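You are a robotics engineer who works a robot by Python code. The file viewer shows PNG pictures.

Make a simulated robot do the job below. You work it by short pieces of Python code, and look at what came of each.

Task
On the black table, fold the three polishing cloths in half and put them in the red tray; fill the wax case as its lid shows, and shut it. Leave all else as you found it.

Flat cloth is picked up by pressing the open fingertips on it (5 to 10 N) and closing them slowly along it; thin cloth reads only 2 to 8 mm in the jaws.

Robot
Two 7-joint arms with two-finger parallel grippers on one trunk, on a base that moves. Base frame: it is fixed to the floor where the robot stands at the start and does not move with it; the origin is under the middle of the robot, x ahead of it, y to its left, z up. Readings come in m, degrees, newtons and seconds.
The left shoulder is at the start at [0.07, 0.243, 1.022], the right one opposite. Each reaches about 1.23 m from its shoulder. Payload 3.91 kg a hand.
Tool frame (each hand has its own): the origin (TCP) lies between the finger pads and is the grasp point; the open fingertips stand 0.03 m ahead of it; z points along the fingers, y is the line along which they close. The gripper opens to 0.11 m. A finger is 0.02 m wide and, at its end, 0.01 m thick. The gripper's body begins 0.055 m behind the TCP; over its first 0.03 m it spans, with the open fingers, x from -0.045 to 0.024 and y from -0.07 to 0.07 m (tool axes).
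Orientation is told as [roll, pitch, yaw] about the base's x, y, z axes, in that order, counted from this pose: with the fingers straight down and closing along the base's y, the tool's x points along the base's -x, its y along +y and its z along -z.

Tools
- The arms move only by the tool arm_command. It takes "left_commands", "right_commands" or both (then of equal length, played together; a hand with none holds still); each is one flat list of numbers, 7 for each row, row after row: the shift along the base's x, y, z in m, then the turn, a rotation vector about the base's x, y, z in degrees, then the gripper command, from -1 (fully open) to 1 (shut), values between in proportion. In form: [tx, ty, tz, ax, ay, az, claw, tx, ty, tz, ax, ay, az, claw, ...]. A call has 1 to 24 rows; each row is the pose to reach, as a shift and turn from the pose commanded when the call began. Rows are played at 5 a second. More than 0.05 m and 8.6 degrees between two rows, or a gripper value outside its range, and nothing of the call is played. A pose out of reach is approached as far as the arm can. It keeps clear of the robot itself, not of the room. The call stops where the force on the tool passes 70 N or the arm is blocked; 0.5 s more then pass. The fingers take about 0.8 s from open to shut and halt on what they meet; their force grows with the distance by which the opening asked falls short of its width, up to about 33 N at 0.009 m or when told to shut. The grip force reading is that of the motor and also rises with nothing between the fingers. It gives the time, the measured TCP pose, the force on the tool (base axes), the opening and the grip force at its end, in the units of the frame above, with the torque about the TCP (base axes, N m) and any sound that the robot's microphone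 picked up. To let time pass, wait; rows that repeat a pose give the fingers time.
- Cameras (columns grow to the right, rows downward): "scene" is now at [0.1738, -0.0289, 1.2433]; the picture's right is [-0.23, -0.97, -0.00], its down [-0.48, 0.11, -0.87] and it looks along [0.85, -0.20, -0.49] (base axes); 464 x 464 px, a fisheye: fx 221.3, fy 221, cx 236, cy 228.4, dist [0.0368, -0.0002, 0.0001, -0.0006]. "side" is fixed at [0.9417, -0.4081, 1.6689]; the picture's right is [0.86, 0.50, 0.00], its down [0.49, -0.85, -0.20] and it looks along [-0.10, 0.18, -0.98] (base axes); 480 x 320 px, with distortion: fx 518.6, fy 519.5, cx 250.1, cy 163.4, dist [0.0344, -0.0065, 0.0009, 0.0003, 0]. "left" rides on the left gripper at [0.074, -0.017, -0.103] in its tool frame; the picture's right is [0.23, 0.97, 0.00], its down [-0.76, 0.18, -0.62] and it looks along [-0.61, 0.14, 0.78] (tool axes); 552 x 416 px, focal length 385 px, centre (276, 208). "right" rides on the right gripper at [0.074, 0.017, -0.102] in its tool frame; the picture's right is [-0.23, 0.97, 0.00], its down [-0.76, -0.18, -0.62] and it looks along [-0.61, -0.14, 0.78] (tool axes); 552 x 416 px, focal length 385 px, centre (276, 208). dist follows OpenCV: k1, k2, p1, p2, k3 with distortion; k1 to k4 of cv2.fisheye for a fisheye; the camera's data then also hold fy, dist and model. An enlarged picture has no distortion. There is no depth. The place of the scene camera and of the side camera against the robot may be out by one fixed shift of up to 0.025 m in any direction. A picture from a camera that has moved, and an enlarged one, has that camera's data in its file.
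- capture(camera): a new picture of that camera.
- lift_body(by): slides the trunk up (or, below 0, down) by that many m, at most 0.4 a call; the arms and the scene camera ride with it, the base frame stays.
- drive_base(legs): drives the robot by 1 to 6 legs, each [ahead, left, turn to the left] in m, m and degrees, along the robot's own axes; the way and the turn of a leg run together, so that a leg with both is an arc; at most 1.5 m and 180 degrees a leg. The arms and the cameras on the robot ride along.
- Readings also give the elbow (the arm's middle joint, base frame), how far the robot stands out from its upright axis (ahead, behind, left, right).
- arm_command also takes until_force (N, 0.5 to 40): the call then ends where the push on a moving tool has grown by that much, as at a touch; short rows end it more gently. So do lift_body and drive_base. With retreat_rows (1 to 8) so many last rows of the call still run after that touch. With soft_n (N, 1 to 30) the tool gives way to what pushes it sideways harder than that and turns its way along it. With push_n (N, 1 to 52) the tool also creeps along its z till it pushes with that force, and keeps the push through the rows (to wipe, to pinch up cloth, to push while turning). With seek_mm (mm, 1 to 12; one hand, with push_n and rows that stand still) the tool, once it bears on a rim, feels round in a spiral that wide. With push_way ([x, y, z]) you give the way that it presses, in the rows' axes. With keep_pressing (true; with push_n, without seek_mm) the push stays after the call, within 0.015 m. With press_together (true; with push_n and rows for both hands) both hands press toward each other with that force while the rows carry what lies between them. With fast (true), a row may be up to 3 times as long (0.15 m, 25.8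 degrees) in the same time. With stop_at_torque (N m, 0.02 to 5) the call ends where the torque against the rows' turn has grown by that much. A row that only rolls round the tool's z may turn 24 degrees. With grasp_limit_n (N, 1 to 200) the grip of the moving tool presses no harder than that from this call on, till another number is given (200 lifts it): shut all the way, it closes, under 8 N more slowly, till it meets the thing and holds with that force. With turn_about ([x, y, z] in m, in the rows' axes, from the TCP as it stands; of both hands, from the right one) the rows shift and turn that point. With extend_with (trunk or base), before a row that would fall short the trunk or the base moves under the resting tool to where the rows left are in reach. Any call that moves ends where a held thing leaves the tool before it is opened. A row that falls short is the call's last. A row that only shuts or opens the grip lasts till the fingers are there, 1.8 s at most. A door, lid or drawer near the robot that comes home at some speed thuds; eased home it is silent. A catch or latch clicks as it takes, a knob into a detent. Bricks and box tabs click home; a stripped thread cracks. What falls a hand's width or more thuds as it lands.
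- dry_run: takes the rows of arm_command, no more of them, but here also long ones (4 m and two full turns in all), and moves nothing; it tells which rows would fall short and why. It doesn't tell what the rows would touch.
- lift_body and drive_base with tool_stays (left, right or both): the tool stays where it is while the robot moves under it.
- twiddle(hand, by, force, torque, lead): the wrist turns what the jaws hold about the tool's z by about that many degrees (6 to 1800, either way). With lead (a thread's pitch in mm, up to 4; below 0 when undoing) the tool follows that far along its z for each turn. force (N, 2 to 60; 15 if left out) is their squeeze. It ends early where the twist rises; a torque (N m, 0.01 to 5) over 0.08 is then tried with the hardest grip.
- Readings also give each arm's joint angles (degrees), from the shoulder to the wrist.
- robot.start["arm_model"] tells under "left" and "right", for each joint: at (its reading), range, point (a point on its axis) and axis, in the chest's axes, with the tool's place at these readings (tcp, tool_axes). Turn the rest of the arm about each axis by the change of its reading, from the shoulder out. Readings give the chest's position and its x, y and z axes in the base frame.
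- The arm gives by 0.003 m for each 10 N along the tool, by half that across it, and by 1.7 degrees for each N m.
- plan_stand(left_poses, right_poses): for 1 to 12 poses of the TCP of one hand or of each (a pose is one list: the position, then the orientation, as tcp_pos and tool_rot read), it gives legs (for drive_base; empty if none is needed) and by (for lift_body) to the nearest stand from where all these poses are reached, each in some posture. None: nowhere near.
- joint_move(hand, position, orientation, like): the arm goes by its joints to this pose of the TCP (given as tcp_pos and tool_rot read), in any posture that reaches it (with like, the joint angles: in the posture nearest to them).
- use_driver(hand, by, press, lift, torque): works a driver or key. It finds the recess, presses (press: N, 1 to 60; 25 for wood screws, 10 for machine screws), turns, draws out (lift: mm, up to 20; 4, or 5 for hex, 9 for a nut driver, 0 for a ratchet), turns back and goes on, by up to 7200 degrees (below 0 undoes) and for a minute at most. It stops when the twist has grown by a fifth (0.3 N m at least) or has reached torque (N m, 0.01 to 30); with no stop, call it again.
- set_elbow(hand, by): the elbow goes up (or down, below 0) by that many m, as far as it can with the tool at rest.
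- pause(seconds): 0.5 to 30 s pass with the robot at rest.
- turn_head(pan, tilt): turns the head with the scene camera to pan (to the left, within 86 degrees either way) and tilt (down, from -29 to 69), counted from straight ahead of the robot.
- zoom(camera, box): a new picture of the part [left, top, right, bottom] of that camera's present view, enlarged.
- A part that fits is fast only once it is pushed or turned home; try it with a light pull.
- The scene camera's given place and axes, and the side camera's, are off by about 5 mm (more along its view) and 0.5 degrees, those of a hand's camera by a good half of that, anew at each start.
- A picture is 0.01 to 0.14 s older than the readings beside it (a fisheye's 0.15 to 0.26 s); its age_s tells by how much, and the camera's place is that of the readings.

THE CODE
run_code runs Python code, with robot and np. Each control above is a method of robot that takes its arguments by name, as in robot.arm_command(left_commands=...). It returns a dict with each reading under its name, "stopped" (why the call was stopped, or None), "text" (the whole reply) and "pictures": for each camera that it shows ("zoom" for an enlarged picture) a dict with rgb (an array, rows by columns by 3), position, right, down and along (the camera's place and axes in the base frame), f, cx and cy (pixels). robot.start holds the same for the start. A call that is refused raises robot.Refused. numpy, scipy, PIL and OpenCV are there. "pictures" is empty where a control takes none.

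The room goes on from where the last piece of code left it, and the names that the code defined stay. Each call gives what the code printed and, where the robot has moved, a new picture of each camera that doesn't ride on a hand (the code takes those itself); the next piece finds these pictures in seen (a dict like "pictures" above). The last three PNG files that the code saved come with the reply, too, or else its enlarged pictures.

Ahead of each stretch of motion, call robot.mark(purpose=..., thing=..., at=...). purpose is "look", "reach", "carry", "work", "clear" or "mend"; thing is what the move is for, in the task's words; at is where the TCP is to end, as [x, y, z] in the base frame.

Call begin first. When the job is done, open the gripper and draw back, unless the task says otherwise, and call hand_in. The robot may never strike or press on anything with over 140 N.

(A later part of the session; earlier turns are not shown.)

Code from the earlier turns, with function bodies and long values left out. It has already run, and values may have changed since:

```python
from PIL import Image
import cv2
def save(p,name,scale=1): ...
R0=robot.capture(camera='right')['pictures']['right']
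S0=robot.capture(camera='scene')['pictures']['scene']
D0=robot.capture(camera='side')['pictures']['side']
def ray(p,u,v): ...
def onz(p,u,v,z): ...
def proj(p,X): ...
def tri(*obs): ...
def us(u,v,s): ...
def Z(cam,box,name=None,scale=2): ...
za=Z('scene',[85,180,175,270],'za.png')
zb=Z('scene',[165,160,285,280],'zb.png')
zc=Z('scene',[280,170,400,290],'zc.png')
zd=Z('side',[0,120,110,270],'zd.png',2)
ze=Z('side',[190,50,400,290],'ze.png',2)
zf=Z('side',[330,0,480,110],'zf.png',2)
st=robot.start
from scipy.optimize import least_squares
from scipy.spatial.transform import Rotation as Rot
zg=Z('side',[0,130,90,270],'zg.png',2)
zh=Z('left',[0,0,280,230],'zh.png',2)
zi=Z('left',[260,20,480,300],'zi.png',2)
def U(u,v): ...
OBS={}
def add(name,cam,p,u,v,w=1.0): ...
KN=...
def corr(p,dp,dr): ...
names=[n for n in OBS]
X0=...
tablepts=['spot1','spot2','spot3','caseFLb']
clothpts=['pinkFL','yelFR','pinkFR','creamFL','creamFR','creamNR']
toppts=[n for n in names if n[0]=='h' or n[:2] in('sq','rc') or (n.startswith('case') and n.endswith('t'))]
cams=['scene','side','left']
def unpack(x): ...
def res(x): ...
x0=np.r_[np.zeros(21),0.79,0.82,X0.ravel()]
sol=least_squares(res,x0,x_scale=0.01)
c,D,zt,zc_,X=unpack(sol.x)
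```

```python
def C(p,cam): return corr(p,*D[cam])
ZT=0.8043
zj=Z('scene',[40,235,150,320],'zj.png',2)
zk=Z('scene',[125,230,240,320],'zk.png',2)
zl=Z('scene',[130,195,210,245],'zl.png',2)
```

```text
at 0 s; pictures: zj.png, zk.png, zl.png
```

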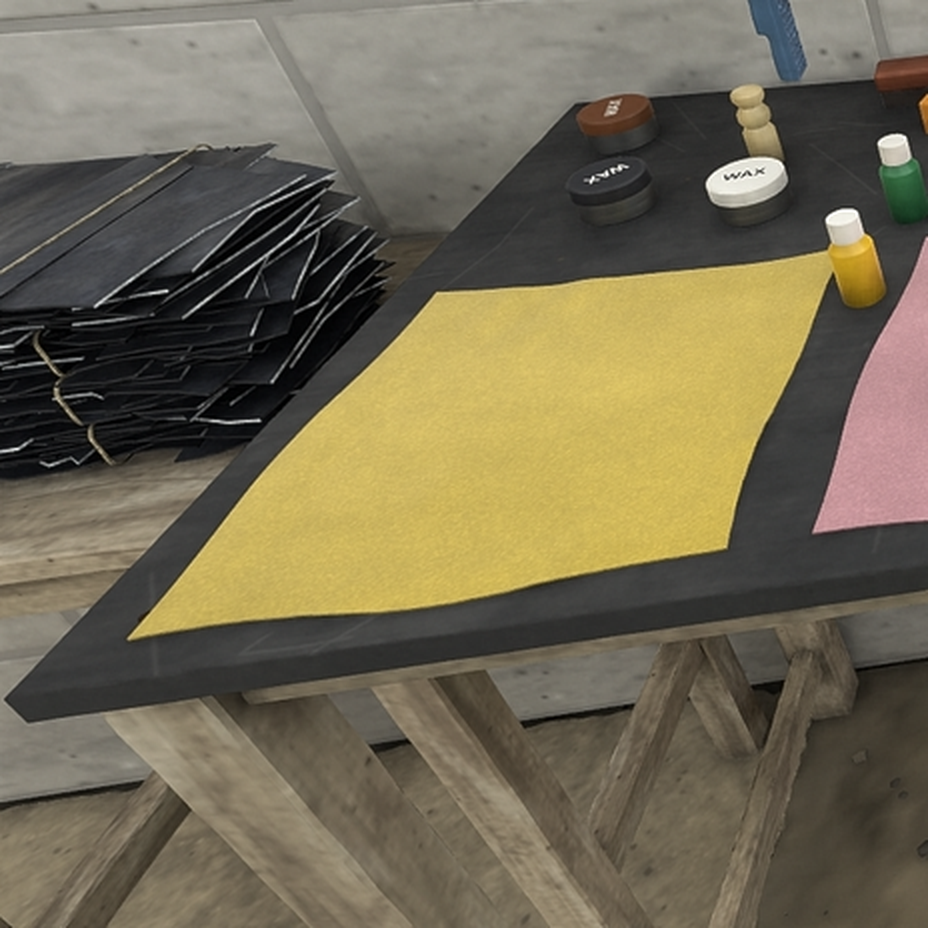

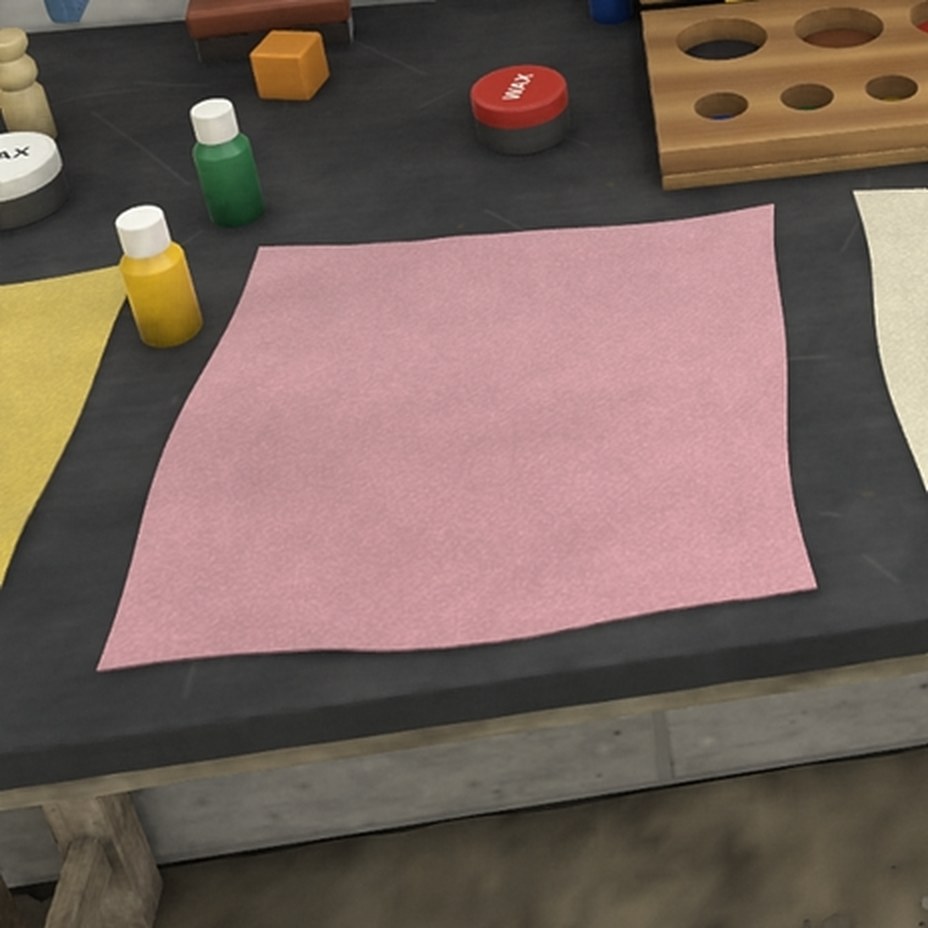

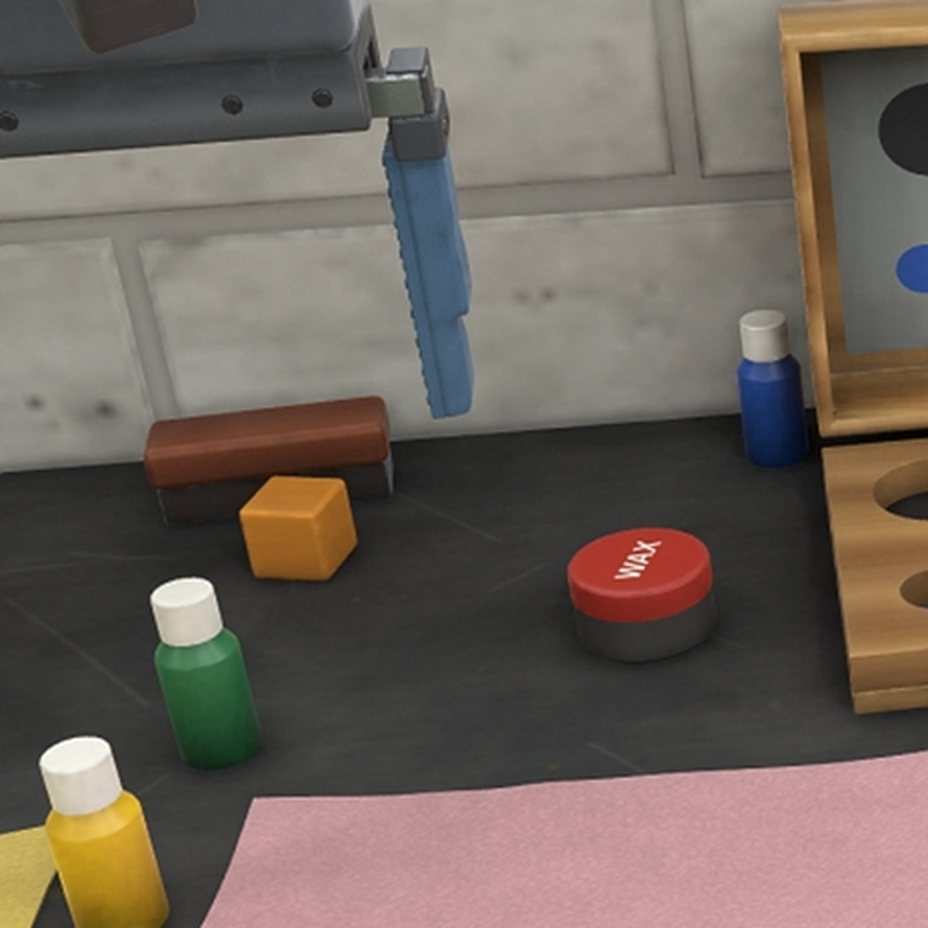

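```python
def P(p,cam,u,v,z): return onz(C(p,cam),*U(u,v),z).round(4)
def T(*obs): return tri(*[(C(p,cam),*U(u,v)) for p,cam,u,v in obs])
zc2=ZT+0.002
print('yellow NL,NR,FL',P(zj,'scene',127,640,zc2),P(zj,'scene',728,547,zc2),P(zj,'scene',435,293,zc2))
print('pink NL,NR,FL,FR',P(zk,'scene',96,670,zc2),P(zk,'scene',817,588,zc2),P(zk,'scene',259,247,zc2),P(zk,'scene',774,204,zc2))
print('cream NL',P(D0,'side',372*2/2.5,91*2/2.5,zc2))
print('table NL',P(zj,'scene',5,699,ZT),'FL',P(zj,'scene',575,103,ZT),'NR',P(zc,'scene',381,806,ZT),'FR',P(zb,'scene',860,379,ZT))
print('black tin',P(za,'scene',189,576,0.8333),'brown',P(za,'scene',199,468,0.8333),'white',P(za,'scene',414,574,0.8333))
print('white tin L/R',P(za,'scene',349,592,0.8333),P(za,'scene',480,560,0.8333))
print('red tin',P(zf,'side',239,335,0.8335),P(zf,'side',153,335,0.8335),P(zf,'side',325,335,0.8335))
print('blue cap',P(zl,'scene',764,319,0.865),'blue base front',P(zl,'scene',777,466,ZT))
print('green cap',P(zl,'scene',183,593,0.865),'base front',P(zl,'scene',220,768,ZT), 'width', P(zl,'scene',156,662,0.843),P(zl,'scene',240,645,0.843),'cap w',P(zl,'scene',151,598,0.865),P(zl,'scene',214,588,0.865))
print('cube top', T((zl,'scene',240,514),(zf,'side',675,60)),T((zl,'scene',315,513),(zf,'side',607,115)),T((zl,'scene',345,479),(zf,'side',672,185)),T((zl,'scene',272,476),(zf,'side',744,125)))
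print('cube bottom',T((zl,'scene',328,580),(zf,'side',581,160)),T((zl,'scene',357,541),(zf,'side',646,222)),P(zl,'scene',254,577,ZT),P(zi,'left',204,670,ZT))
print('brush bottom front right',T((zl,'scene',392,494),(zf,'side',743,308)),P(zf,'side',743,308,ZT),P(zf,'side',823,347,ZT),'front left',P(zl,'scene',165,523,ZT))
print('brush top right',T((zl,'scene',384,410),(zf,'side',768,272)),T((zl,'scene',378,397),(zf,'side',858,308)),'top left',T((zl,'scene',150,436),(zf,'side',890,32)))
print('dauber base', P(zi,'left',580,694,ZT))
print('lid top-left inner', T((zb,'scene',259,164),(ze,'side',829,104)),'outer',T((zb,'scene',259,148),(ze,'side',927,163)))
print('handle left',T((zb,'scene',506,122),(ze,'side',738,336)),'right',T((zb,'scene',611,116),(ze,'side',683,434)))
print('hinge',T((zb,'scene',374,441),(ze,'side',691,245)),T((zb,'scene',426,437),(ze,'side',669,286)),T((zb,'scene',708,410),(ze,'side',527,520)),T((zb,'scene',758,407),(ze,'side',503,564)))
for n,u,v,r in [('blue',534,128,22.5),('black',631,199,40.5),('white',464,475,42.5),('daub',418,551,20.5)]:
    print(n,np.linalg.norm(P(ze,'side',u+r,v,0.8276)-P(ze,'side',u-r,v,0.8276)))
```

```text
yellow NL,NR,FL [0.6222 0.4383 0.8063] [0.6139 0.1912 0.8063] [0.8722 0.4271 0.8063]
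pink NL,NR,FL,FR [0.6136 0.1534 0.8063] [ 0.5915 -0.093   0.8063] [0.8623 0.1278 0.8063] [ 0.8403 -0.1185  0.8063]
cream NL [ 0.5911 -0.1421  0.8063]
table NL [0.6029 0.4706 0.8043] FL [1.1425 0.4412 0.8043] NR [ 0.5529 -0.4176  0.8043] FR [ 1.0927 -0.449   0.8043]
black tin [0.9547 0.3459 0.8333] brown [1.0634 0.377  0.8333] white [0.9331 0.2504 0.8333]
white tin L/R [0.9239 0.274  0.8333] [0.9389 0.2249 0.8333]
red tin [0.9434 0.0008 0.8335] [ 0.9214 -0.0119  0.8335] [0.9654 0.0135 0.8335]
blue cap [ 1.0727 -0.0562  0.865 ] blue base front [ 1.0612 -0.0548  0.8043]
green cap [0.8968 0.1413 0.865 ] base front [0.8854 0.1409 0.8043] width [0.8929 0.1536 0.843 ] [0.8975 0.1284 0.843 ] cap w [0.8959 0.1509 0.865 ] [0.8978 0.132  0.865 ]
cube top (array([1.0162, 0.1449, 0.8318]), [0.0009, 0.0009]) (array([1.0062, 0.1171, 0.834 ]), [0.001, 0.001]) (array([1.0332, 0.108 , 0.8329]), [0.0002, 0.0002]) (array([1.0434, 0.1359, 0.8327]), [0.0006, 0.0006])
cube bottom (array([1.0077, 0.118 , 0.8045]), [0.001, 0.001]) (array([1.0341, 0.109 , 0.8058]), [0.0008, 0.0008]) [1.0161 0.1445 0.8043] [1.0085 0.1183 0.8043]
brush bottom front right (array([1.0722, 0.0985, 0.8054]), [0.0008, 0.0008]) [1.0725 0.1001 0.8043] [1.0991 0.1008 0.8043] front left [1.0693 0.1836 0.8043]
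brush top right (array([1.069 , 0.093 , 0.8427]), [0.0013, 0.0013]) (array([1.0977, 0.0991, 0.8361]), [0.0005, 0.0005]) top left (array([1.0672, 0.1799, 0.8428]), [0.0007, 0.0007])
dauber base [0.9896 0.255  0.8043]
lid top-left inner (array([ 1.0416, -0.0725,  0.9904]), [0.0004, 0.0004]) outer (array([ 1.1001, -0.0745,  0.9831]), [0.0015, 0.0015])
handle left (array([ 1.0547, -0.2079,  1.    ]), [0.0003, 0.0003]) right (array([ 1.0531, -0.2657,  1.0002]), [0.0008, 0.0008])
hinge (array([ 1.0279, -0.1211,  0.8293]), [0.0003, 0.0003]) (array([ 1.0281, -0.1511,  0.8283]), [0.0005, 0.0005]) (array([ 1.0212, -0.3208,  0.8292]), [0.0008, 0.0008]) (array([ 1.021 , -0.3514,  0.8279]), [0.0, 0.0])
blue 0.028764040050034724
black 0.05107837115648855
white 0.05152475133370366
daub 0.024596341191323562
at 0 s; pictures: none, as the robot has not moved
```

```python
zm=Z('side',[120,230,300,320],'zm.png',2)
zn=Z('scene',[230,70,400,240],'zn.png',2)
zo=Z('right',[100,100,400,300],'zo.png',2)
```

```text
at 0 s; pictures: zm.png, zn.png, zo.png
```

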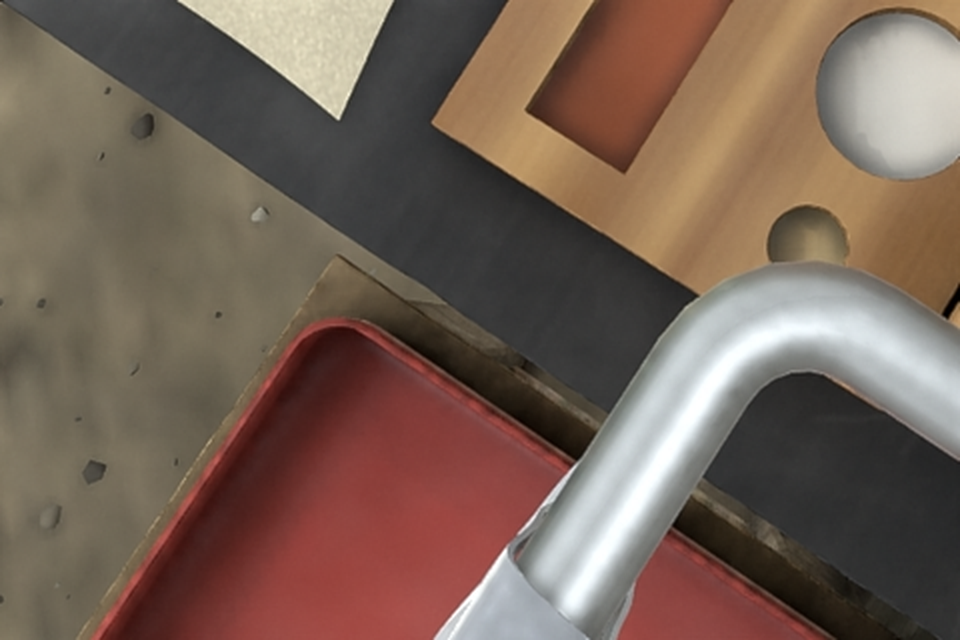

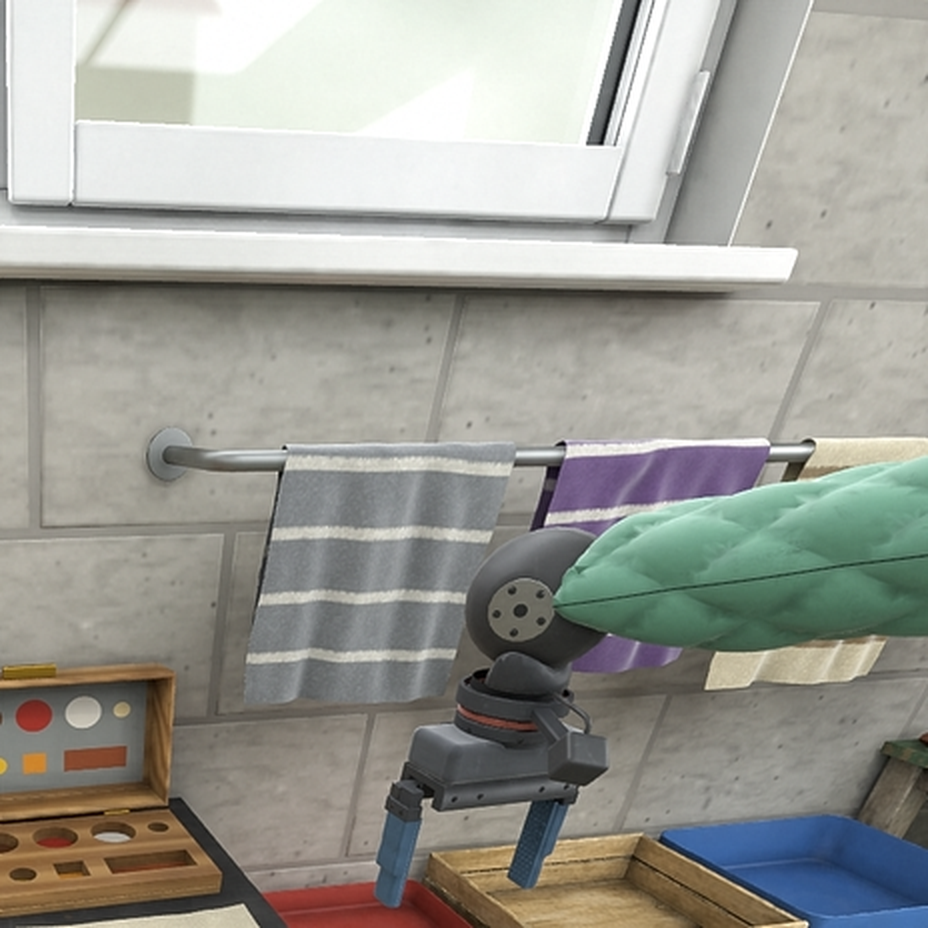

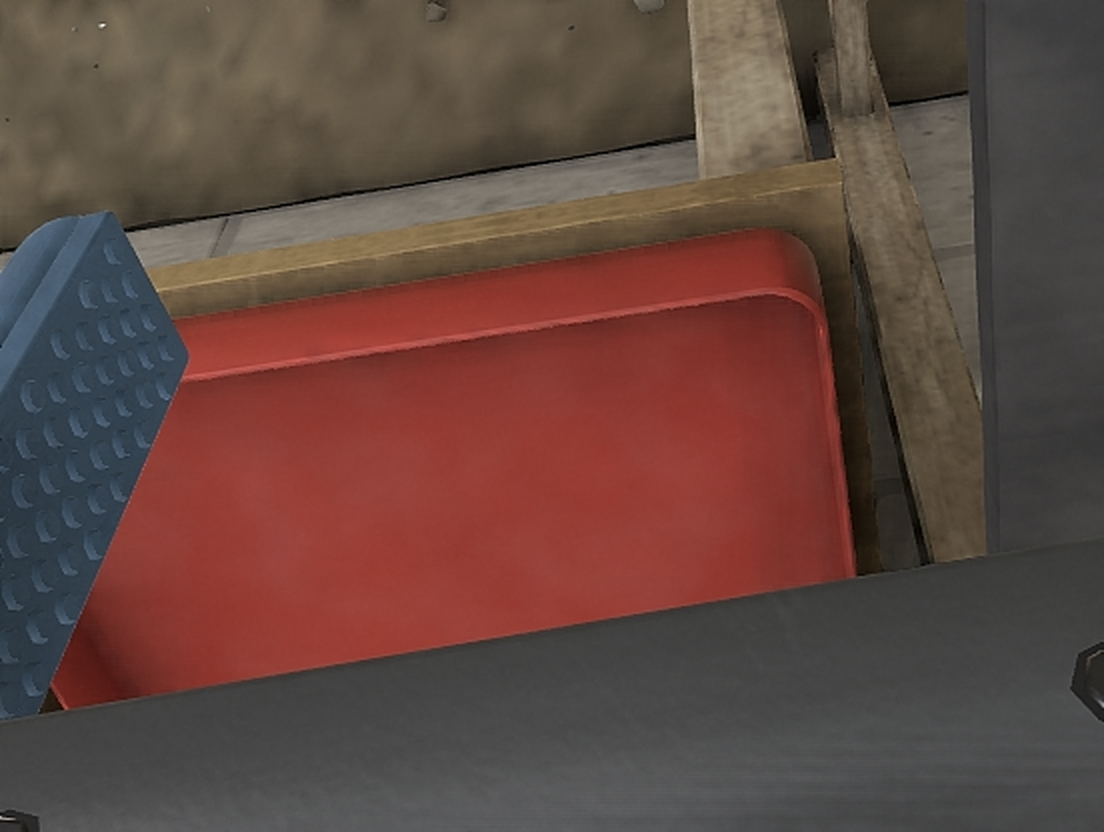

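```python
D['right']=(np.zeros(3),np.zeros(3))
print('tray NL rim',T((zo,'right',808,299),(zm,'side',332,320)))
print('bench corner',T((zo,'right',842,181),(zm,'side',338,254)))
print('rail bend',T((zn,'scene',207,460),(zm,'side',775,325)))
print('towel edge',T((zn,'scene',286,450),(zm,'side',570,590)))
for z in (0.66,0.68,0.70,0.72):
    print(z,'NR',P(zc,'scene',535,613,z),'FR',P(zc,'scene',360,462,z),'far edge',P(zc,'scene',120,481,z),'near edge',P(zc,'scene',260,655,z),'| right cam near edge',P(zo,'right',185,381,z),P(zo,'right',760,290,z),'right rim',P(zo,'right',55,685,z))
```

```text
tray NL rim (array([ 0.84  , -0.4721,  0.6377]), [0.0008, 0.0008])
bench corner (array([ 0.8238, -0.4529,  0.5915]), [0.0006, 0.0006])
rail bend (array([ 0.9706, -0.3939,  1.2022]), [0.008, 0.008])
towel edge (array([ 0.9585, -0.4551,  1.2101]), [0.0015, 0.0015])
0.66 NR [ 0.8147 -0.7822  0.66  ] FR [ 1.0404 -0.7979  0.66  ] far edge [ 1.061  -0.5749  0.66  ] near edge [ 0.8186 -0.5565  0.66  ] | right cam near edge [ 0.8097 -0.6789  0.66  ] [ 0.8186 -0.4853  0.66  ] right rim [ 0.9365 -0.7931  0.66  ]
0.68 NR [ 0.7934 -0.7564  0.68  ] FR [ 1.0114 -0.7715  0.68  ] far edge [ 1.0313 -0.5562  0.68  ] near edge [ 0.7972 -0.5384  0.68  ] | right cam near edge [ 0.7975 -0.6678  0.68  ] [ 0.8059 -0.4843  0.68  ] right rim [ 0.9178 -0.7761  0.68  ]
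0.7 NR [ 0.7721 -0.7306  0.7   ] FR [ 0.9823 -0.7452  0.7   ] far edge [ 1.0015 -0.5375  0.7   ] near edge [ 0.7758 -0.5204  0.7   ] | right cam near edge [ 0.7854 -0.6567  0.7   ] [ 0.7933 -0.4832  0.7   ] right rim [ 0.899  -0.7591  0.7   ]
0.72 NR [ 0.7508 -0.7048  0.72  ] FR [ 0.9533 -0.7189  0.72  ] far edge [ 0.9718 -0.5189  0.72  ] near edge [ 0.7543 -0.5023  0.72  ] | right cam near edge [ 0.7732 -0.6456  0.72  ] [ 0.7806 -0.4822  0.72  ] right rim [ 0.8802 -0.742   0.72  ]
at 0 s; pictures: none, as the robot has not moved
```

```python
def onx(p,cam,u,v,x):
    o,d=ray(C(p,cam),*U(u,v)); return (o+d*(x-o[0])/d[0]).round(3)
print('towel bottom',onx(zn,'scene',245,700,0.955),onx(zn,'scene',445,697,0.945),'purple',onx(zn,'scene',600,672,0.935),onx(zn,'scene',680,660,0.93),'top',onx(zn,'scene',515,445,0.948))
print('rail mount',onx(zn,'scene',170,455,1.11),'sill front bottom',onx(zn,'scene',100,278,1.05))
for z in (1.0,1.02,1.04): print('box',z,P(zg,'side',217,340,z),P(zg,'side',155,435,z),P(zg,'side',110,415,z),P(zg,'side',165,310,z),'body',P(zg,'side',205,175,z),P(zg,'side',55,78,z))
print('crate NL rim',T((zc,'scene',585,573),(R0,'right',137,368)),P(zc,'scene',585,573,0.67),P(zc,'scene',555,661,0.59))
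print('cam box',[onx(zc,'scene',u,v,0.565) for u,v in((667,235),(667,285),(625,310),(572,290),(605,228))])
print('wrist ball',[onx(zn,'scene',u,v,0.649) for u,v in((545,527),(466,590),(540,665))])
print('ring',[onx(zc,'scene',u,v,0.649) for u,v in((425,160),(612,165))])
# top-down rectified view of the table from the scene camera
def ortho(p,z,x0,x1,y0,y1,res=0.001):
    xs=np.arange(x1,x0,-res); ys=np.arange(y1,y0,-res)
    XX,YY=np.meshgrid(xs,ys,indexing='ij')
    W=np.stack([XX.ravel(),YY.ravel(),np.full(XX.size,z)],1)
    uv=proj(p,W).reshape(*XX.shape,2).astype(np.float32)
    return cv2.remap(np.asarray(p['rgb']).astype(np.uint8),uv[...,0],uv[...,1],cv2.INTER_CUBIC)
def grid(im,x0,x1,y0,y1,res,step=0.05,name='o.png'):
    im=im.copy()
    for x in np.arange(np.ceil(x0/step)*step,x1,step):
        r=int(round((x1-x)/res)); cv2.line(im,(0,r),(im.shape[1],r),(0,255,255),1); cv2.putText(im,'%.3f'%x,(2,r-2),0,0.4,(255,255,255),1)
    for y in np.arange(np.ceil(y0/step)*step,y1,step):
        c_=int(round((y1-y)/res)); cv2.line(im,(c_,0),(c_,im.shape[0]),(0,255,255),1); cv2.putText(im,'%.3f'%y,(c_+2,12),0,0.4,(255,255,255),1)
    Image.fromarray(im).save(name)
zp=Z('scene',[215,215,345,320])
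b=(0.53,0.92,-0.47,0.5)
im=ortho(C(zj,'scene'),zc2,*b,0.0008); im2=ortho(C(zk,'scene'),zc2,*b,0.0008); im3=ortho(C(zp,'scene'),zc2,*b,0.0008)
ys=np.arange(b[3],b[2],-0.0008); im[:,ys<0.168]=im2[:,ys<0.168]; im[:,ys<-0.125]=im3[:,ys<-0.125]
ORT=im; grid(im,*b,0.0008)
```

```text
towel bottom [ 0.955 -0.447  0.977] [ 0.945 -0.685  0.965] purple [ 0.935 -0.874  0.983] [ 0.93  -0.976  0.991] top [ 0.948 -0.693  1.212]
rail mount [ 1.11  -0.406  1.201] sill front bottom [ 1.05  -0.302  1.345]
box 1.0 [ 0.6834 -0.4663  1.    ] [ 0.6836 -0.4972  1.    ] [ 0.6694 -0.499   1.    ] [ 0.6657 -0.4667  1.    ] body [ 0.6533 -0.4287  1.    ] [ 0.5992 -0.4268  1.    ]
box 1.02 [ 0.6915 -0.4646  1.02  ] [ 0.6917 -0.4946  1.02  ] [ 0.6779 -0.4963  1.02  ] [ 0.6744 -0.4649  1.02  ] body [ 0.6623 -0.4281  1.02  ] [ 0.6098 -0.4263  1.02  ]
box 1.04 [ 0.6996 -0.4629  1.04  ] [ 0.6998 -0.4919  1.04  ] [ 0.6864 -0.4935  1.04  ] [ 0.683  -0.4632  1.04  ] body [ 0.6712 -0.4275  1.04  ] [ 0.6204 -0.4257  1.04  ]
crate NL rim (array([ 0.7083, -0.6735,  0.7873]), [0.0041, 0.0041]) [ 0.8379 -0.8439  0.67  ] [ 0.8323 -0.8409  0.59  ]
cam box [array([ 0.565, -0.476,  1.071]), array([ 0.565, -0.485,  1.05 ]), array([ 0.565, -0.469,  1.041]), array([ 0.565, -0.441,  1.052]), array([ 0.565, -0.446,  1.076])]
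wrist ball [array([ 0.649, -0.468,  1.179]), array([ 0.649, -0.422,  1.144]), array([ 0.649, -0.496,  1.091])]
ring [array([ 0.649, -0.435,  1.078]), array([ 0.649, -0.532,  1.068])]
at 0 s; pictures: o.png
```

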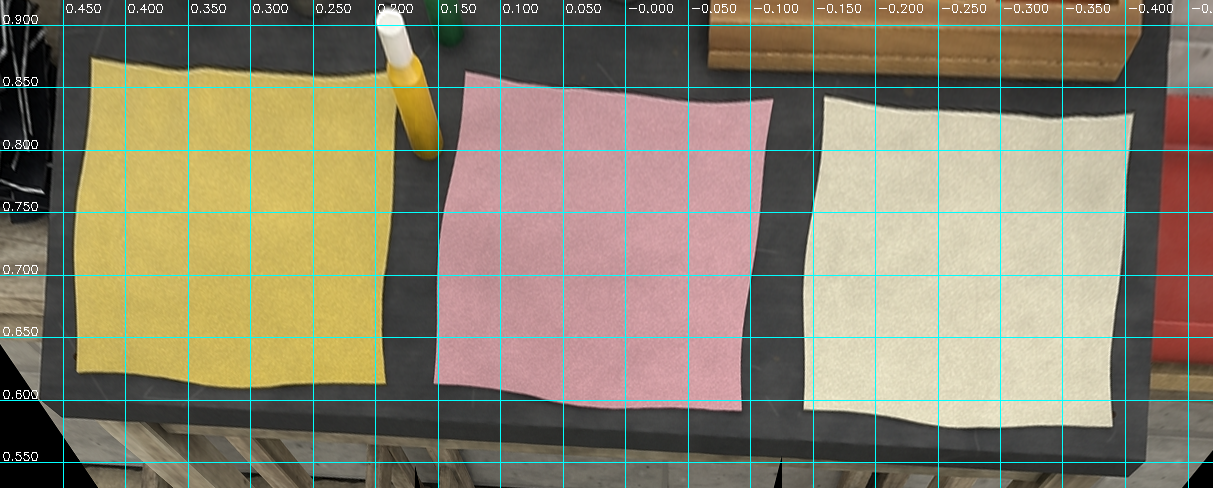

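```python
from scipy.spatial.transform import Slerp
R0m=Rot.from_matrix(np.diag([-1.,1,-1]))
def E(r,p,y): return Rot.from_euler('xyz',[r,p,y],degrees=True)   # told orientation
def ori(yaw,tilt=0,head=None):
    "fingers down, turned by yaw; then leaned so that the fingers point toward heading 'head' by tilt"
    if head is None: head=yaw
    h=np.radians(head); return Rot.from_rotvec(np.radians(tilt)*np.array([np.sin(h),-np.cos(h),0]))*E(0,0,yaw)
def axes(R): return (R*R0m).as_matrix()
def G(gap): return float(np.clip(1-2*gap/0.11,-1,1))
ST=dict(robot.start); GR={'left':-1.0,'right':-1.0}
def upd(r,show=True):
    for k,v in r.items():
        if k!='pictures': ST[k]=v
    if show:
        print('t',r.get('time'),'stopped:',r.get('stopped'))
        for h in('left','right'):
            if h+'_tcp_pos' in r: print(' ',h,np.array(r[h+'_tcp_pos']),np.array(r[h+'_tool_rot']),'F',np.array(r[h+'_ft_force']),'gap',r[h+'_finger_gap'],'gf',r[h+'_grasp_force'],'elb',np.array(r[h+'_elbow']),'q',np.round(r[h+'_joint angles']).astype(int))
        ex=[l for l in r['text'].split('\n') if not l.startswith(('left_','right_','time','trunk travel','stands out','chest axes','head pan','robot x','chest pos'))]
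        if ex: print('  ',' | '.join(ex))
    return r
def cur(h): return np.array(ST[h+'_tcp_pos'],float),E(*ST[h+'_tool_rot'])
def dense(keys,blend,N=40):
    "keys: list of (pos,Rot,grip); corner-rounded dense path as arrays, common parameter"
    n=len(keys); Ra=keys[0][1]
    V=[np.r_[k[0],0,0,0,k[2]] for k in keys]
    out=[]; 
    # parameter t runs 0..n-1; rotation is slerped over a smoothed parameter
    V=[np.r_[k[0],i,k[2]] for i,k in enumerate(keys)]
    fr=[]
    for i in range(1,n-1):
        b=blend[i-1] if hasattr(blend,'__len__') else blend
        la=np.linalg.norm(V[i][:3]-V[i-1][:3]); lb=np.linalg.norm(V[i+1][:3]-V[i][:3])
        fr.append((min(0.5,b/max(la,1e-6)),min(0.5,b/max(lb,1e-6))))
    p=V[0]
    for i in range(1,n):
        if i<n-1:
            a=V[i]+(V[i-1]-V[i])*fr[i-1][0]; c_=V[i]+(V[i+1]-V[i])*fr[i-1][1]
            for s in np.linspace(0,1,N,endpoint=False): out.append(p+(a-p)*s)
            for s in np.linspace(0,1,N,endpoint=False): out.append((1-s)**2*a+2*s*(1-s)*V[i]+s*s*c_)
            p=c_
        else:
            for s in np.linspace(0,1,N): out.append(p+(V[i]-p)*s)
    out=np.array(out)
    sl=Slerp(np.arange(n),Rot.concatenate([k[1] for k in keys]))
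    return out[:,:3],sl(np.clip(out[:,3],0,n-1)),out[:,4]
def plan(paths,step=0.042,ang=7.6,blend=0.04,ease=(0.45,0.3),nmin=2):
    "paths: hand -> list of (pos,Rot or None,grip or None). Gives hand -> list of absolute rows"
    Dn={}
    for h,ks in paths.items():
        p,R=cur(h); keys=[(p,R,GR[h])]
        for k in ks:
            keys.append((np.array(k[0],float),k[1] if k[1] is not None else keys[-1][1],k[2] if k[2] is not None else keys[-1][2]))
        Dn[h]=dense(keys,blend)
    ds=np.max([np.maximum(np.linalg.norm(np.diff(p,axis=0),axis=1)/step,np.degrees((R[1:]*R[:-1].inv()).magnitude())/ang) for p,R,g in Dn.values()],axis=0)+1e-7
    S=np.r_[0,np.cumsum(ds)]; tot=S[-1]
    for n in range(nmin,200):
        w=np.ones(n); w[0]=min(w[0],ease[0]); w[-1]=min(w[-1],ease[1])
        if n>2: w[-2]=min(w[-2],(1+ease[1])/2); w[1]=min(w[1],(1.15+ease[0])/2)
        if w.sum()>=tot: break
    s=np.cumsum(w)/w.sum()*tot; idx=np.interp(s,S,np.arange(len(S)))
    out={}
    for h,(p,R,g) in Dn.items():
        ii=np.arange(len(p)); sl=Slerp(ii,R)
        out[h]=[(np.array([np.interp(i,ii,p[:,k]) for k in range(3)]),sl(min(i,ii[-1])),float(np.interp(i,ii,g))) for i in idx]
    return out
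def flat(h,rows,base=None):
    p0,R0_=base or cur(h); o=[]
    for p,R,g in rows: o+=list(p-p0)+list((R*R0_.inv()).as_rotvec(degrees=True))+[float(np.clip(g,-1,1))]
    return [float(x) for x in o]
def play(rows,show=True,**kw):
    n=len(next(iter(rows.values()))); k=int(np.ceil(n/24)); cuts=np.linspace(0,n,k+1).round().astype(int)
    for j,(a,b) in enumerate(zip(cuts[:-1],cuts[1:])):
        r=robot.arm_command(**{h+'_commands':flat(h,rs[a:b]) for h,rs in rows.items()},**kw)
        for h,rs in rows.items(): GR[h]=rs[b-1][2]
        upd(r,show and (j==k-1 or bool(r['stopped'])))
        if r['stopped']: break
    return r
def dry(rows):
    n=len(next(iter(rows.values()))); ix=np.unique(np.linspace(0,n-1,min(n,24)).round().astype(int))
    r=robot.dry_run(**{h+'_commands':flat(h,[rs[i] for i in ix]) for h,rs in rows.items()}); print(n,'rows:',r['text']); return r
def cap(cam,name=None,scale=2):
    p=robot.capture(camera=cam)['pictures'][cam]
    if name: save(p,name,scale)
    return p
def mark(purpose,thing,at): robot.mark(purpose=purpose,thing=thing,at=[float(x) for x in at])
CL={'cream':((0.7155,-0.167),(0.7035,-0.374)),'pink':((0.736,0.125),(0.7175,-0.081)),'yellow':((0.746,0.418),(0.740,0.211))}
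def clothpose(n):
    a,b=map(np.array,CL[n]); d=a-b; return a,b,np.degrees(np.arctan2(d[1],d[0]))
a,b,yw=clothpose('cream'); print(yw)
g=G(0.05)
rows=plan({'left':[([*a,0.90],ori(yw),g),([*a,0.840],None,None)],'right':[([*b,0.90],ori(yw),g),([*b,0.840],None,None)]})
dry(rows)
print(axes(ori(87,25,-3)))
tl=[0.93+0.005,-0.555,0.63]; tr=[0.925,-0.762,0.63]
print(robot.plan_stand(left_poses=[[*a,0.84,0,0,yw],[0.746,0.418,0.84,0,0,88],[*tl,*ori(87,25,-3).as_euler('xyz',degrees=True)],[1.063,0.377,0.85,0,-10,0],[0.974,-0.37,0.88,0,-10,0]],right_poses=[[*b,0.84,0,0,yw],[0.74,0.211,0.84,0,0,88],[*tr,*ori(87,25,-3).as_euler('xyz',degrees=True)]])['text'])
```

```text
86.68221883166515
17 rows: every row is in reach
[[-0.0523 -0.9051  0.422 ]
 [-0.9986  0.0474 -0.0221]
 [-0.     -0.4226 -0.9063]]
legs: [[0.225, -0.15, 0.0]]
by: 0.0
at 0 s; pictures: scene, side
```

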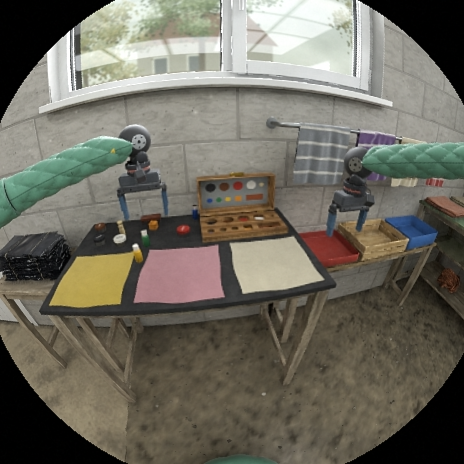

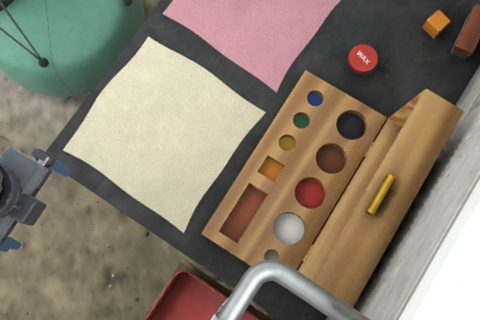

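```python
print('feet',onz(C(S0,'scene'),288,385,0),onz(C(S0,'scene'),131,400,0))
AM=robot.start['arm_model']
def fk(h,q,chest=None):
    m=AM[h]; pts=np.array(m['point'],float); ax=np.array(m['axis'],float); tcp=np.array(m['tcp'],float); A=np.array(m['tool_axes'],float).T
    pts=np.vstack([pts,tcp]); 
    for i in range(7):
        R=Rot.from_rotvec(np.radians(q[i]-m['at'][i])*ax[i]/np.linalg.norm(ax[i])).as_matrix()
        pts[i+1:]=(pts[i+1:]-pts[i])@R.T+pts[i]; ax[i+1:]=ax[i+1:]@R.T; A=R@A
    cp,ca=chest or (np.array(ST['chest position']),np.array(ST['chest axes']).T)
    return pts@ca.T+cp,ca@A
p,A=fk('left',ST['left_joint angles']); print(p,A)
def ik(h,pos,R,q0,chest=None,ez=None):
    rg=np.array(AM[h]['range']); At=axes(R)
    def f(q):
        p,A=fk(h,q,chest); r=list((p[7]-pos)*1000)+list(Rot.from_matrix(A@At.T).as_rotvec(degrees=True)*3)+list((q-q0)*0.01)
        if ez is not None: r.append((p[3,2]-ez)*50)
        return r
    s=least_squares(f,np.clip(q0,rg[:,0]+1,rg[:,1]-1),bounds=(rg[:,0],rg[:,1])); return s.x,np.linalg.norm(s.fun[:6])
for bx,by in((0.2,-0.2),(0.2,-0.3)):
    ch=(np.array([bx+0.009,by,1.0216]),np.eye(3))
    for nm,h,pos,R in [('trayL','left',[0.92,-0.555,0.63],ori(87,25,-3)),('trayR','right',[0.91,-0.762,0.63],ori(87,25,-3)),('yelL','left',[0.746,0.418,0.84],ori(88)),('yelR','right',[0.74,0.211,0.84],ori(88)),('creamR','right',[0.70,-0.374,0.84],ori(88)),('brown','left',[1.063,0.377,0.85],ori(0,10))]:
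        for ez in (None,1.15):
            q,e=ik(h,np.array(pos),R,np.array(ST[h+'_joint angles']),ch,ez); p,A=fk(h,q,ch)
            print(bx,by,nm,ez,q.round(),round(e,1),'elbow',p[3].round(2),'wrist',p[5].round(2))
```

```text
feet [ 0.5664 -0.4058  0.    ] [0.6315 0.4524 0.    ]
[[0.07   0.1559 1.0223]
 [0.07   0.2425 1.0224]
 [0.2008 0.3352 1.0475]
 [0.5264 0.5209 1.1127]
 [0.6311 0.3984 1.1432]
 [0.7859 0.1007 1.1945]
 [0.7864 0.1007 1.1396]
 [0.7877 0.1005 1.0046]] [[-1.      0.0013  0.0097]
 [ 0.0012  1.     -0.0009]
 [-0.0097 -0.0009 -1.    ]]
0.2 -0.2 trayL None [  68.   -7.  -89.   78. -137.   86.   -6.] 0.0 elbow [ 0.76 -0.06  0.83] wrist [ 0.84 -0.55  0.8 ]
0.2 -0.2 trayL 1.15 [ 106.  -23. -136.   78.  -90.   45.   12.] 0.1 elbow [ 0.75 -0.19  1.14] wrist [ 0.84 -0.55  0.8 ]
0.2 -0.2 trayR None [-53. 122.  10. 107.  65. -24. -26.] 0.0 elbow [ 0.52 -0.89  1.17] wrist [ 0.83 -0.76  0.8 ]
0.2 -0.2 trayR 1.15 [-55. 118.  15. 107.  66. -28. -30.] 0.0 elbow [ 0.5  -0.91  1.15] wrist [ 0.83 -0.76  0.8 ]
0.2 -0.2 yelL None [ 94.  93. -93. 117. -90.  91. -68.] 0.0 elbow [0.27 0.59 1.02] wrist [0.75 0.42 1.03]
0.2 -0.2 yelL 1.15 [  9. 104. -19. 117. -81.  76. -69.] 0.0 elbow [0.28 0.57 1.15] wrist [0.75 0.42 1.03]
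0.2 -0.2 yelR None [-66. 147.  69. 131.  94. -24.  10.] 343.4 elbow [ 0.71 -0.71  1.21] wrist [ 0.72 -0.23  1.06]
0.2 -0.2 yelR 1.15 [-66. 147.  69. 131.  94. -24.  10.] 343.4 elbow [ 0.71 -0.71  1.21] wrist [ 0.72 -0.23  1.06]
0.2 -0.2 creamR None [-45. 139.  40. 139. 102. -55.  -9.] 0.0 elbow [ 0.59 -0.78  1.31] wrist [ 0.7  -0.37  1.03]
0.2 -0.2 creamR 1.15 [-66. 128.  64. 139.  95. -75.  -5.] 0.0 elbow [ 0.6  -0.85  1.16] wrist [ 0.7  -0.37  1.03]
0.2 -0.2 brown None [  92.   63.  -92.   83.  -92.   81. -160.] 0.0 elbow [0.55 0.51 1.03] wrist [1.03 0.38 1.04]
0.2 -0.2 brown 1.15 [ 118.   58. -132.   83.  -76.   66. -162.] 0.0 elbow [0.55 0.49 1.15] wrist [1.03 0.38 1.04]
0.2 -0.3 trayL None [  65.    4.  -86.   90. -139.   89.   -8.] 0.0 elbow [ 0.76 -0.06  0.8 ] wrist [ 0.84 -0.55  0.8 ]
0.2 -0.3 trayL 1.15 [ 106.  -12. -135.   90. -102.   47.   18.] 0.0 elbow [ 0.78 -0.2   1.15] wrist [ 0.84 -0.55  0.8 ]
0.2 -0.3 trayR None [-58. 126.  18. 113.  55. -30. -10.] 0.0 elbow [ 0.57 -0.97  1.17] wrist [ 0.83 -0.76  0.8 ]
0.2 -0.3 trayR 1.15 [-60. 123.  22. 113.  56. -33. -14.] 0.0 elbow [ 0.55 -0.99  1.15] wrist [ 0.83 -0.76  0.8 ]
0.2 -0.3 yelL None [ 94.  96. -93. 108. -90.  91. -80.] 0.0 elbow [0.25 0.49 1.02] wrist [0.75 0.42 1.03]
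0.2 -0.3 yelL 1.15 [ 17. 105. -29. 108. -79.  75. -81.] 0.0 elbow [0.26 0.47 1.15] wrist [0.75 0.42 1.03]
0.2 -0.3 yelR None [-66. 147.  71. 131.  92. -20.  12.] 431.4 elbow [ 0.71 -0.81  1.21] wrist [ 0.72 -0.33  1.07]
0.2 -0.3 yelR 1.15 [-66. 147.  71. 131.  92. -20.  12.] 431.4 elbow [ 0.71 -0.81  1.21] wrist [ 0.72 -0.33  1.07]
0.2 -0.3 creamR None [-56. 147.  54. 136. 101. -60.   3.] 0.0 elbow [ 0.67 -0.81  1.28] wrist [ 0.7  -0.37  1.03]
0.2 -0.3 creamR 1.15 [-66. 142.  65. 136.  97. -70.   4.] 0.1 elbow [ 0.68 -0.85  1.2 ] wrist [ 0.7  -0.37  1.03]
0.2 -0.3 brown None [  92.   65.  -92.   74.  -91.   81. -171.] 0.0 elbow [0.53 0.42 1.03] wrist [1.03 0.38 1.04]
0.2 -0.3 brown 1.15 [ 116.   61. -129.   74.  -75.   69. -172.] 0.7 elbow [0.54 0.4  1.13] wrist [1.03 0.38 1.04]
at 0 s; pictures: none, as the robot has not moved
```

```python
mark('reach','cream polishing cloth',[*b,0.840])
r=play(rows)
l1=cap('left','l1.png',1.5); r1=cap('right','r1.png',1.5)
```

```text
t 4.7 stopped: None
  left [ 0.7146 -0.1664  0.8415] [-0.3 -0.3 86.8] F [0.  0.  0.1] gap 0.05 gf 0.2 elb [0.603 0.325 1.077] q [ 96  13 -96  96 -85  85 -11]
  right [ 0.7021 -0.3734  0.8419] [ 0.  -0.1 86.6] F [ 0.3 -0.2 -0.2] gap 0.05 gf 0.0 elb [ 0.337 -0.661  1.24 ] q [-46 127  34 113 107 -65 -43]
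   left joints allow a turn about the tool's z of: [160.0, -180.0] | right joints allow a turn about the tool's z of: [230.0, -130.0]
at 5 s; pictures: scene, side, l1.png, r1.png
```

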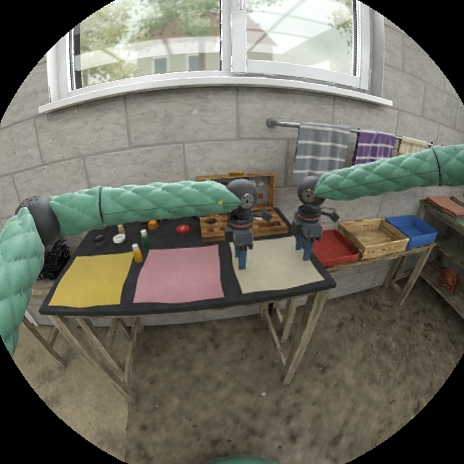

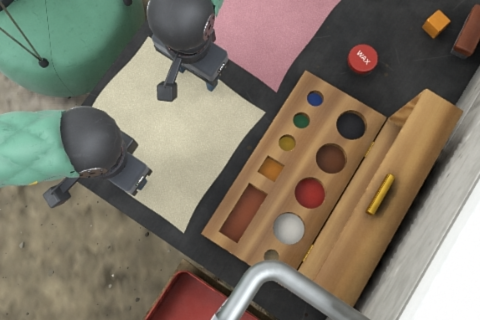

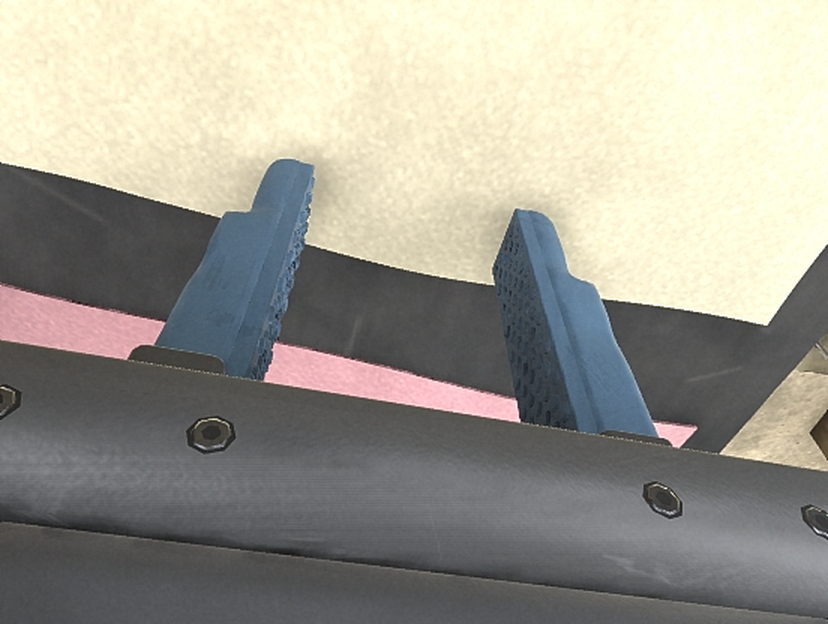

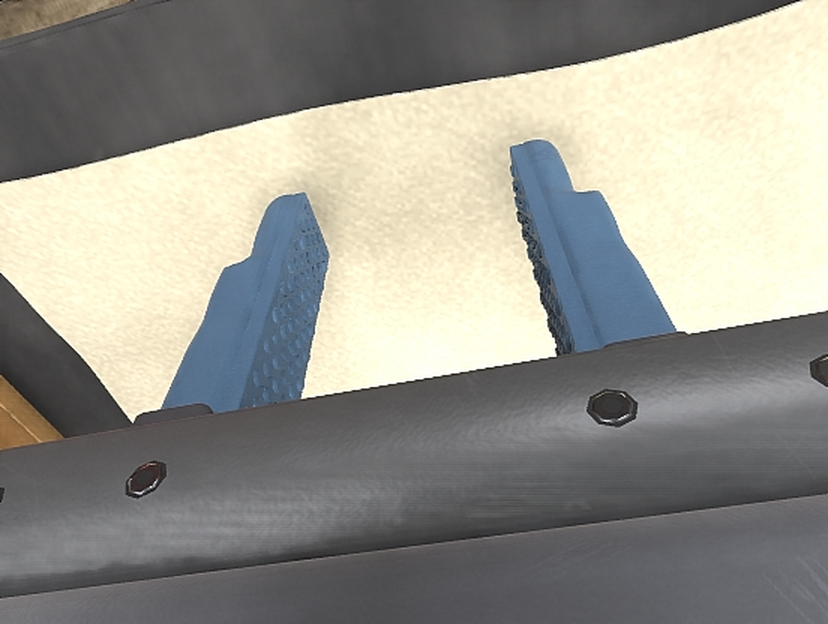

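```python
def pinch(name):
    mark('work',name+' polishing cloth',cur('right')[0]-[0,0,0.006])
    g0=GR['left']; gs=[g0]*6+list(np.linspace(g0,1,10)[1:])+[1.0]
    dz=[-0.002,-0.003]+[-0.003]*14
    cmd=[float(x) for g,z in zip(gs,dz) for x in (0,0,z,0,0,0,g)]
    r=robot.arm_command(left_commands=cmd,right_commands=cmd,push_n=7)
    GR['left']=GR['right']=1.0
    return upd(r)
r=pinch('cream')
l1=cap('left','l1.png',1.5); r1=cap('right','r1.png',1.5)
zz=Z('scene',[215,215,345,320],'zz.png',2)
```

```text
t 8.5 stopped: None
  left [ 0.7154 -0.1658  0.8318] [-0.1  0.  86.4] F [ 2.7 -1.7  5.3] gap 0.0024 gf 33.4 elb [0.603 0.326 1.07 ] q [ 96  13 -96  96 -86  85 -11]
  right [ 0.703  -0.373   0.8309] [ 0.1  0.  86.8] F [-0.2  0.7  7.4] gap 0.0024 gf 31.6 elb [ 0.342 -0.659  1.237] q [-46 128  34 113 107 -64 -43]
   left joints allow a turn about the tool's z of: [160.0, -180.0] | right joints allow a turn about the tool's z of: [220.0, -130.0]
at 9 s; pictures: scene, side, l1.png, r1.png, zz.png
```

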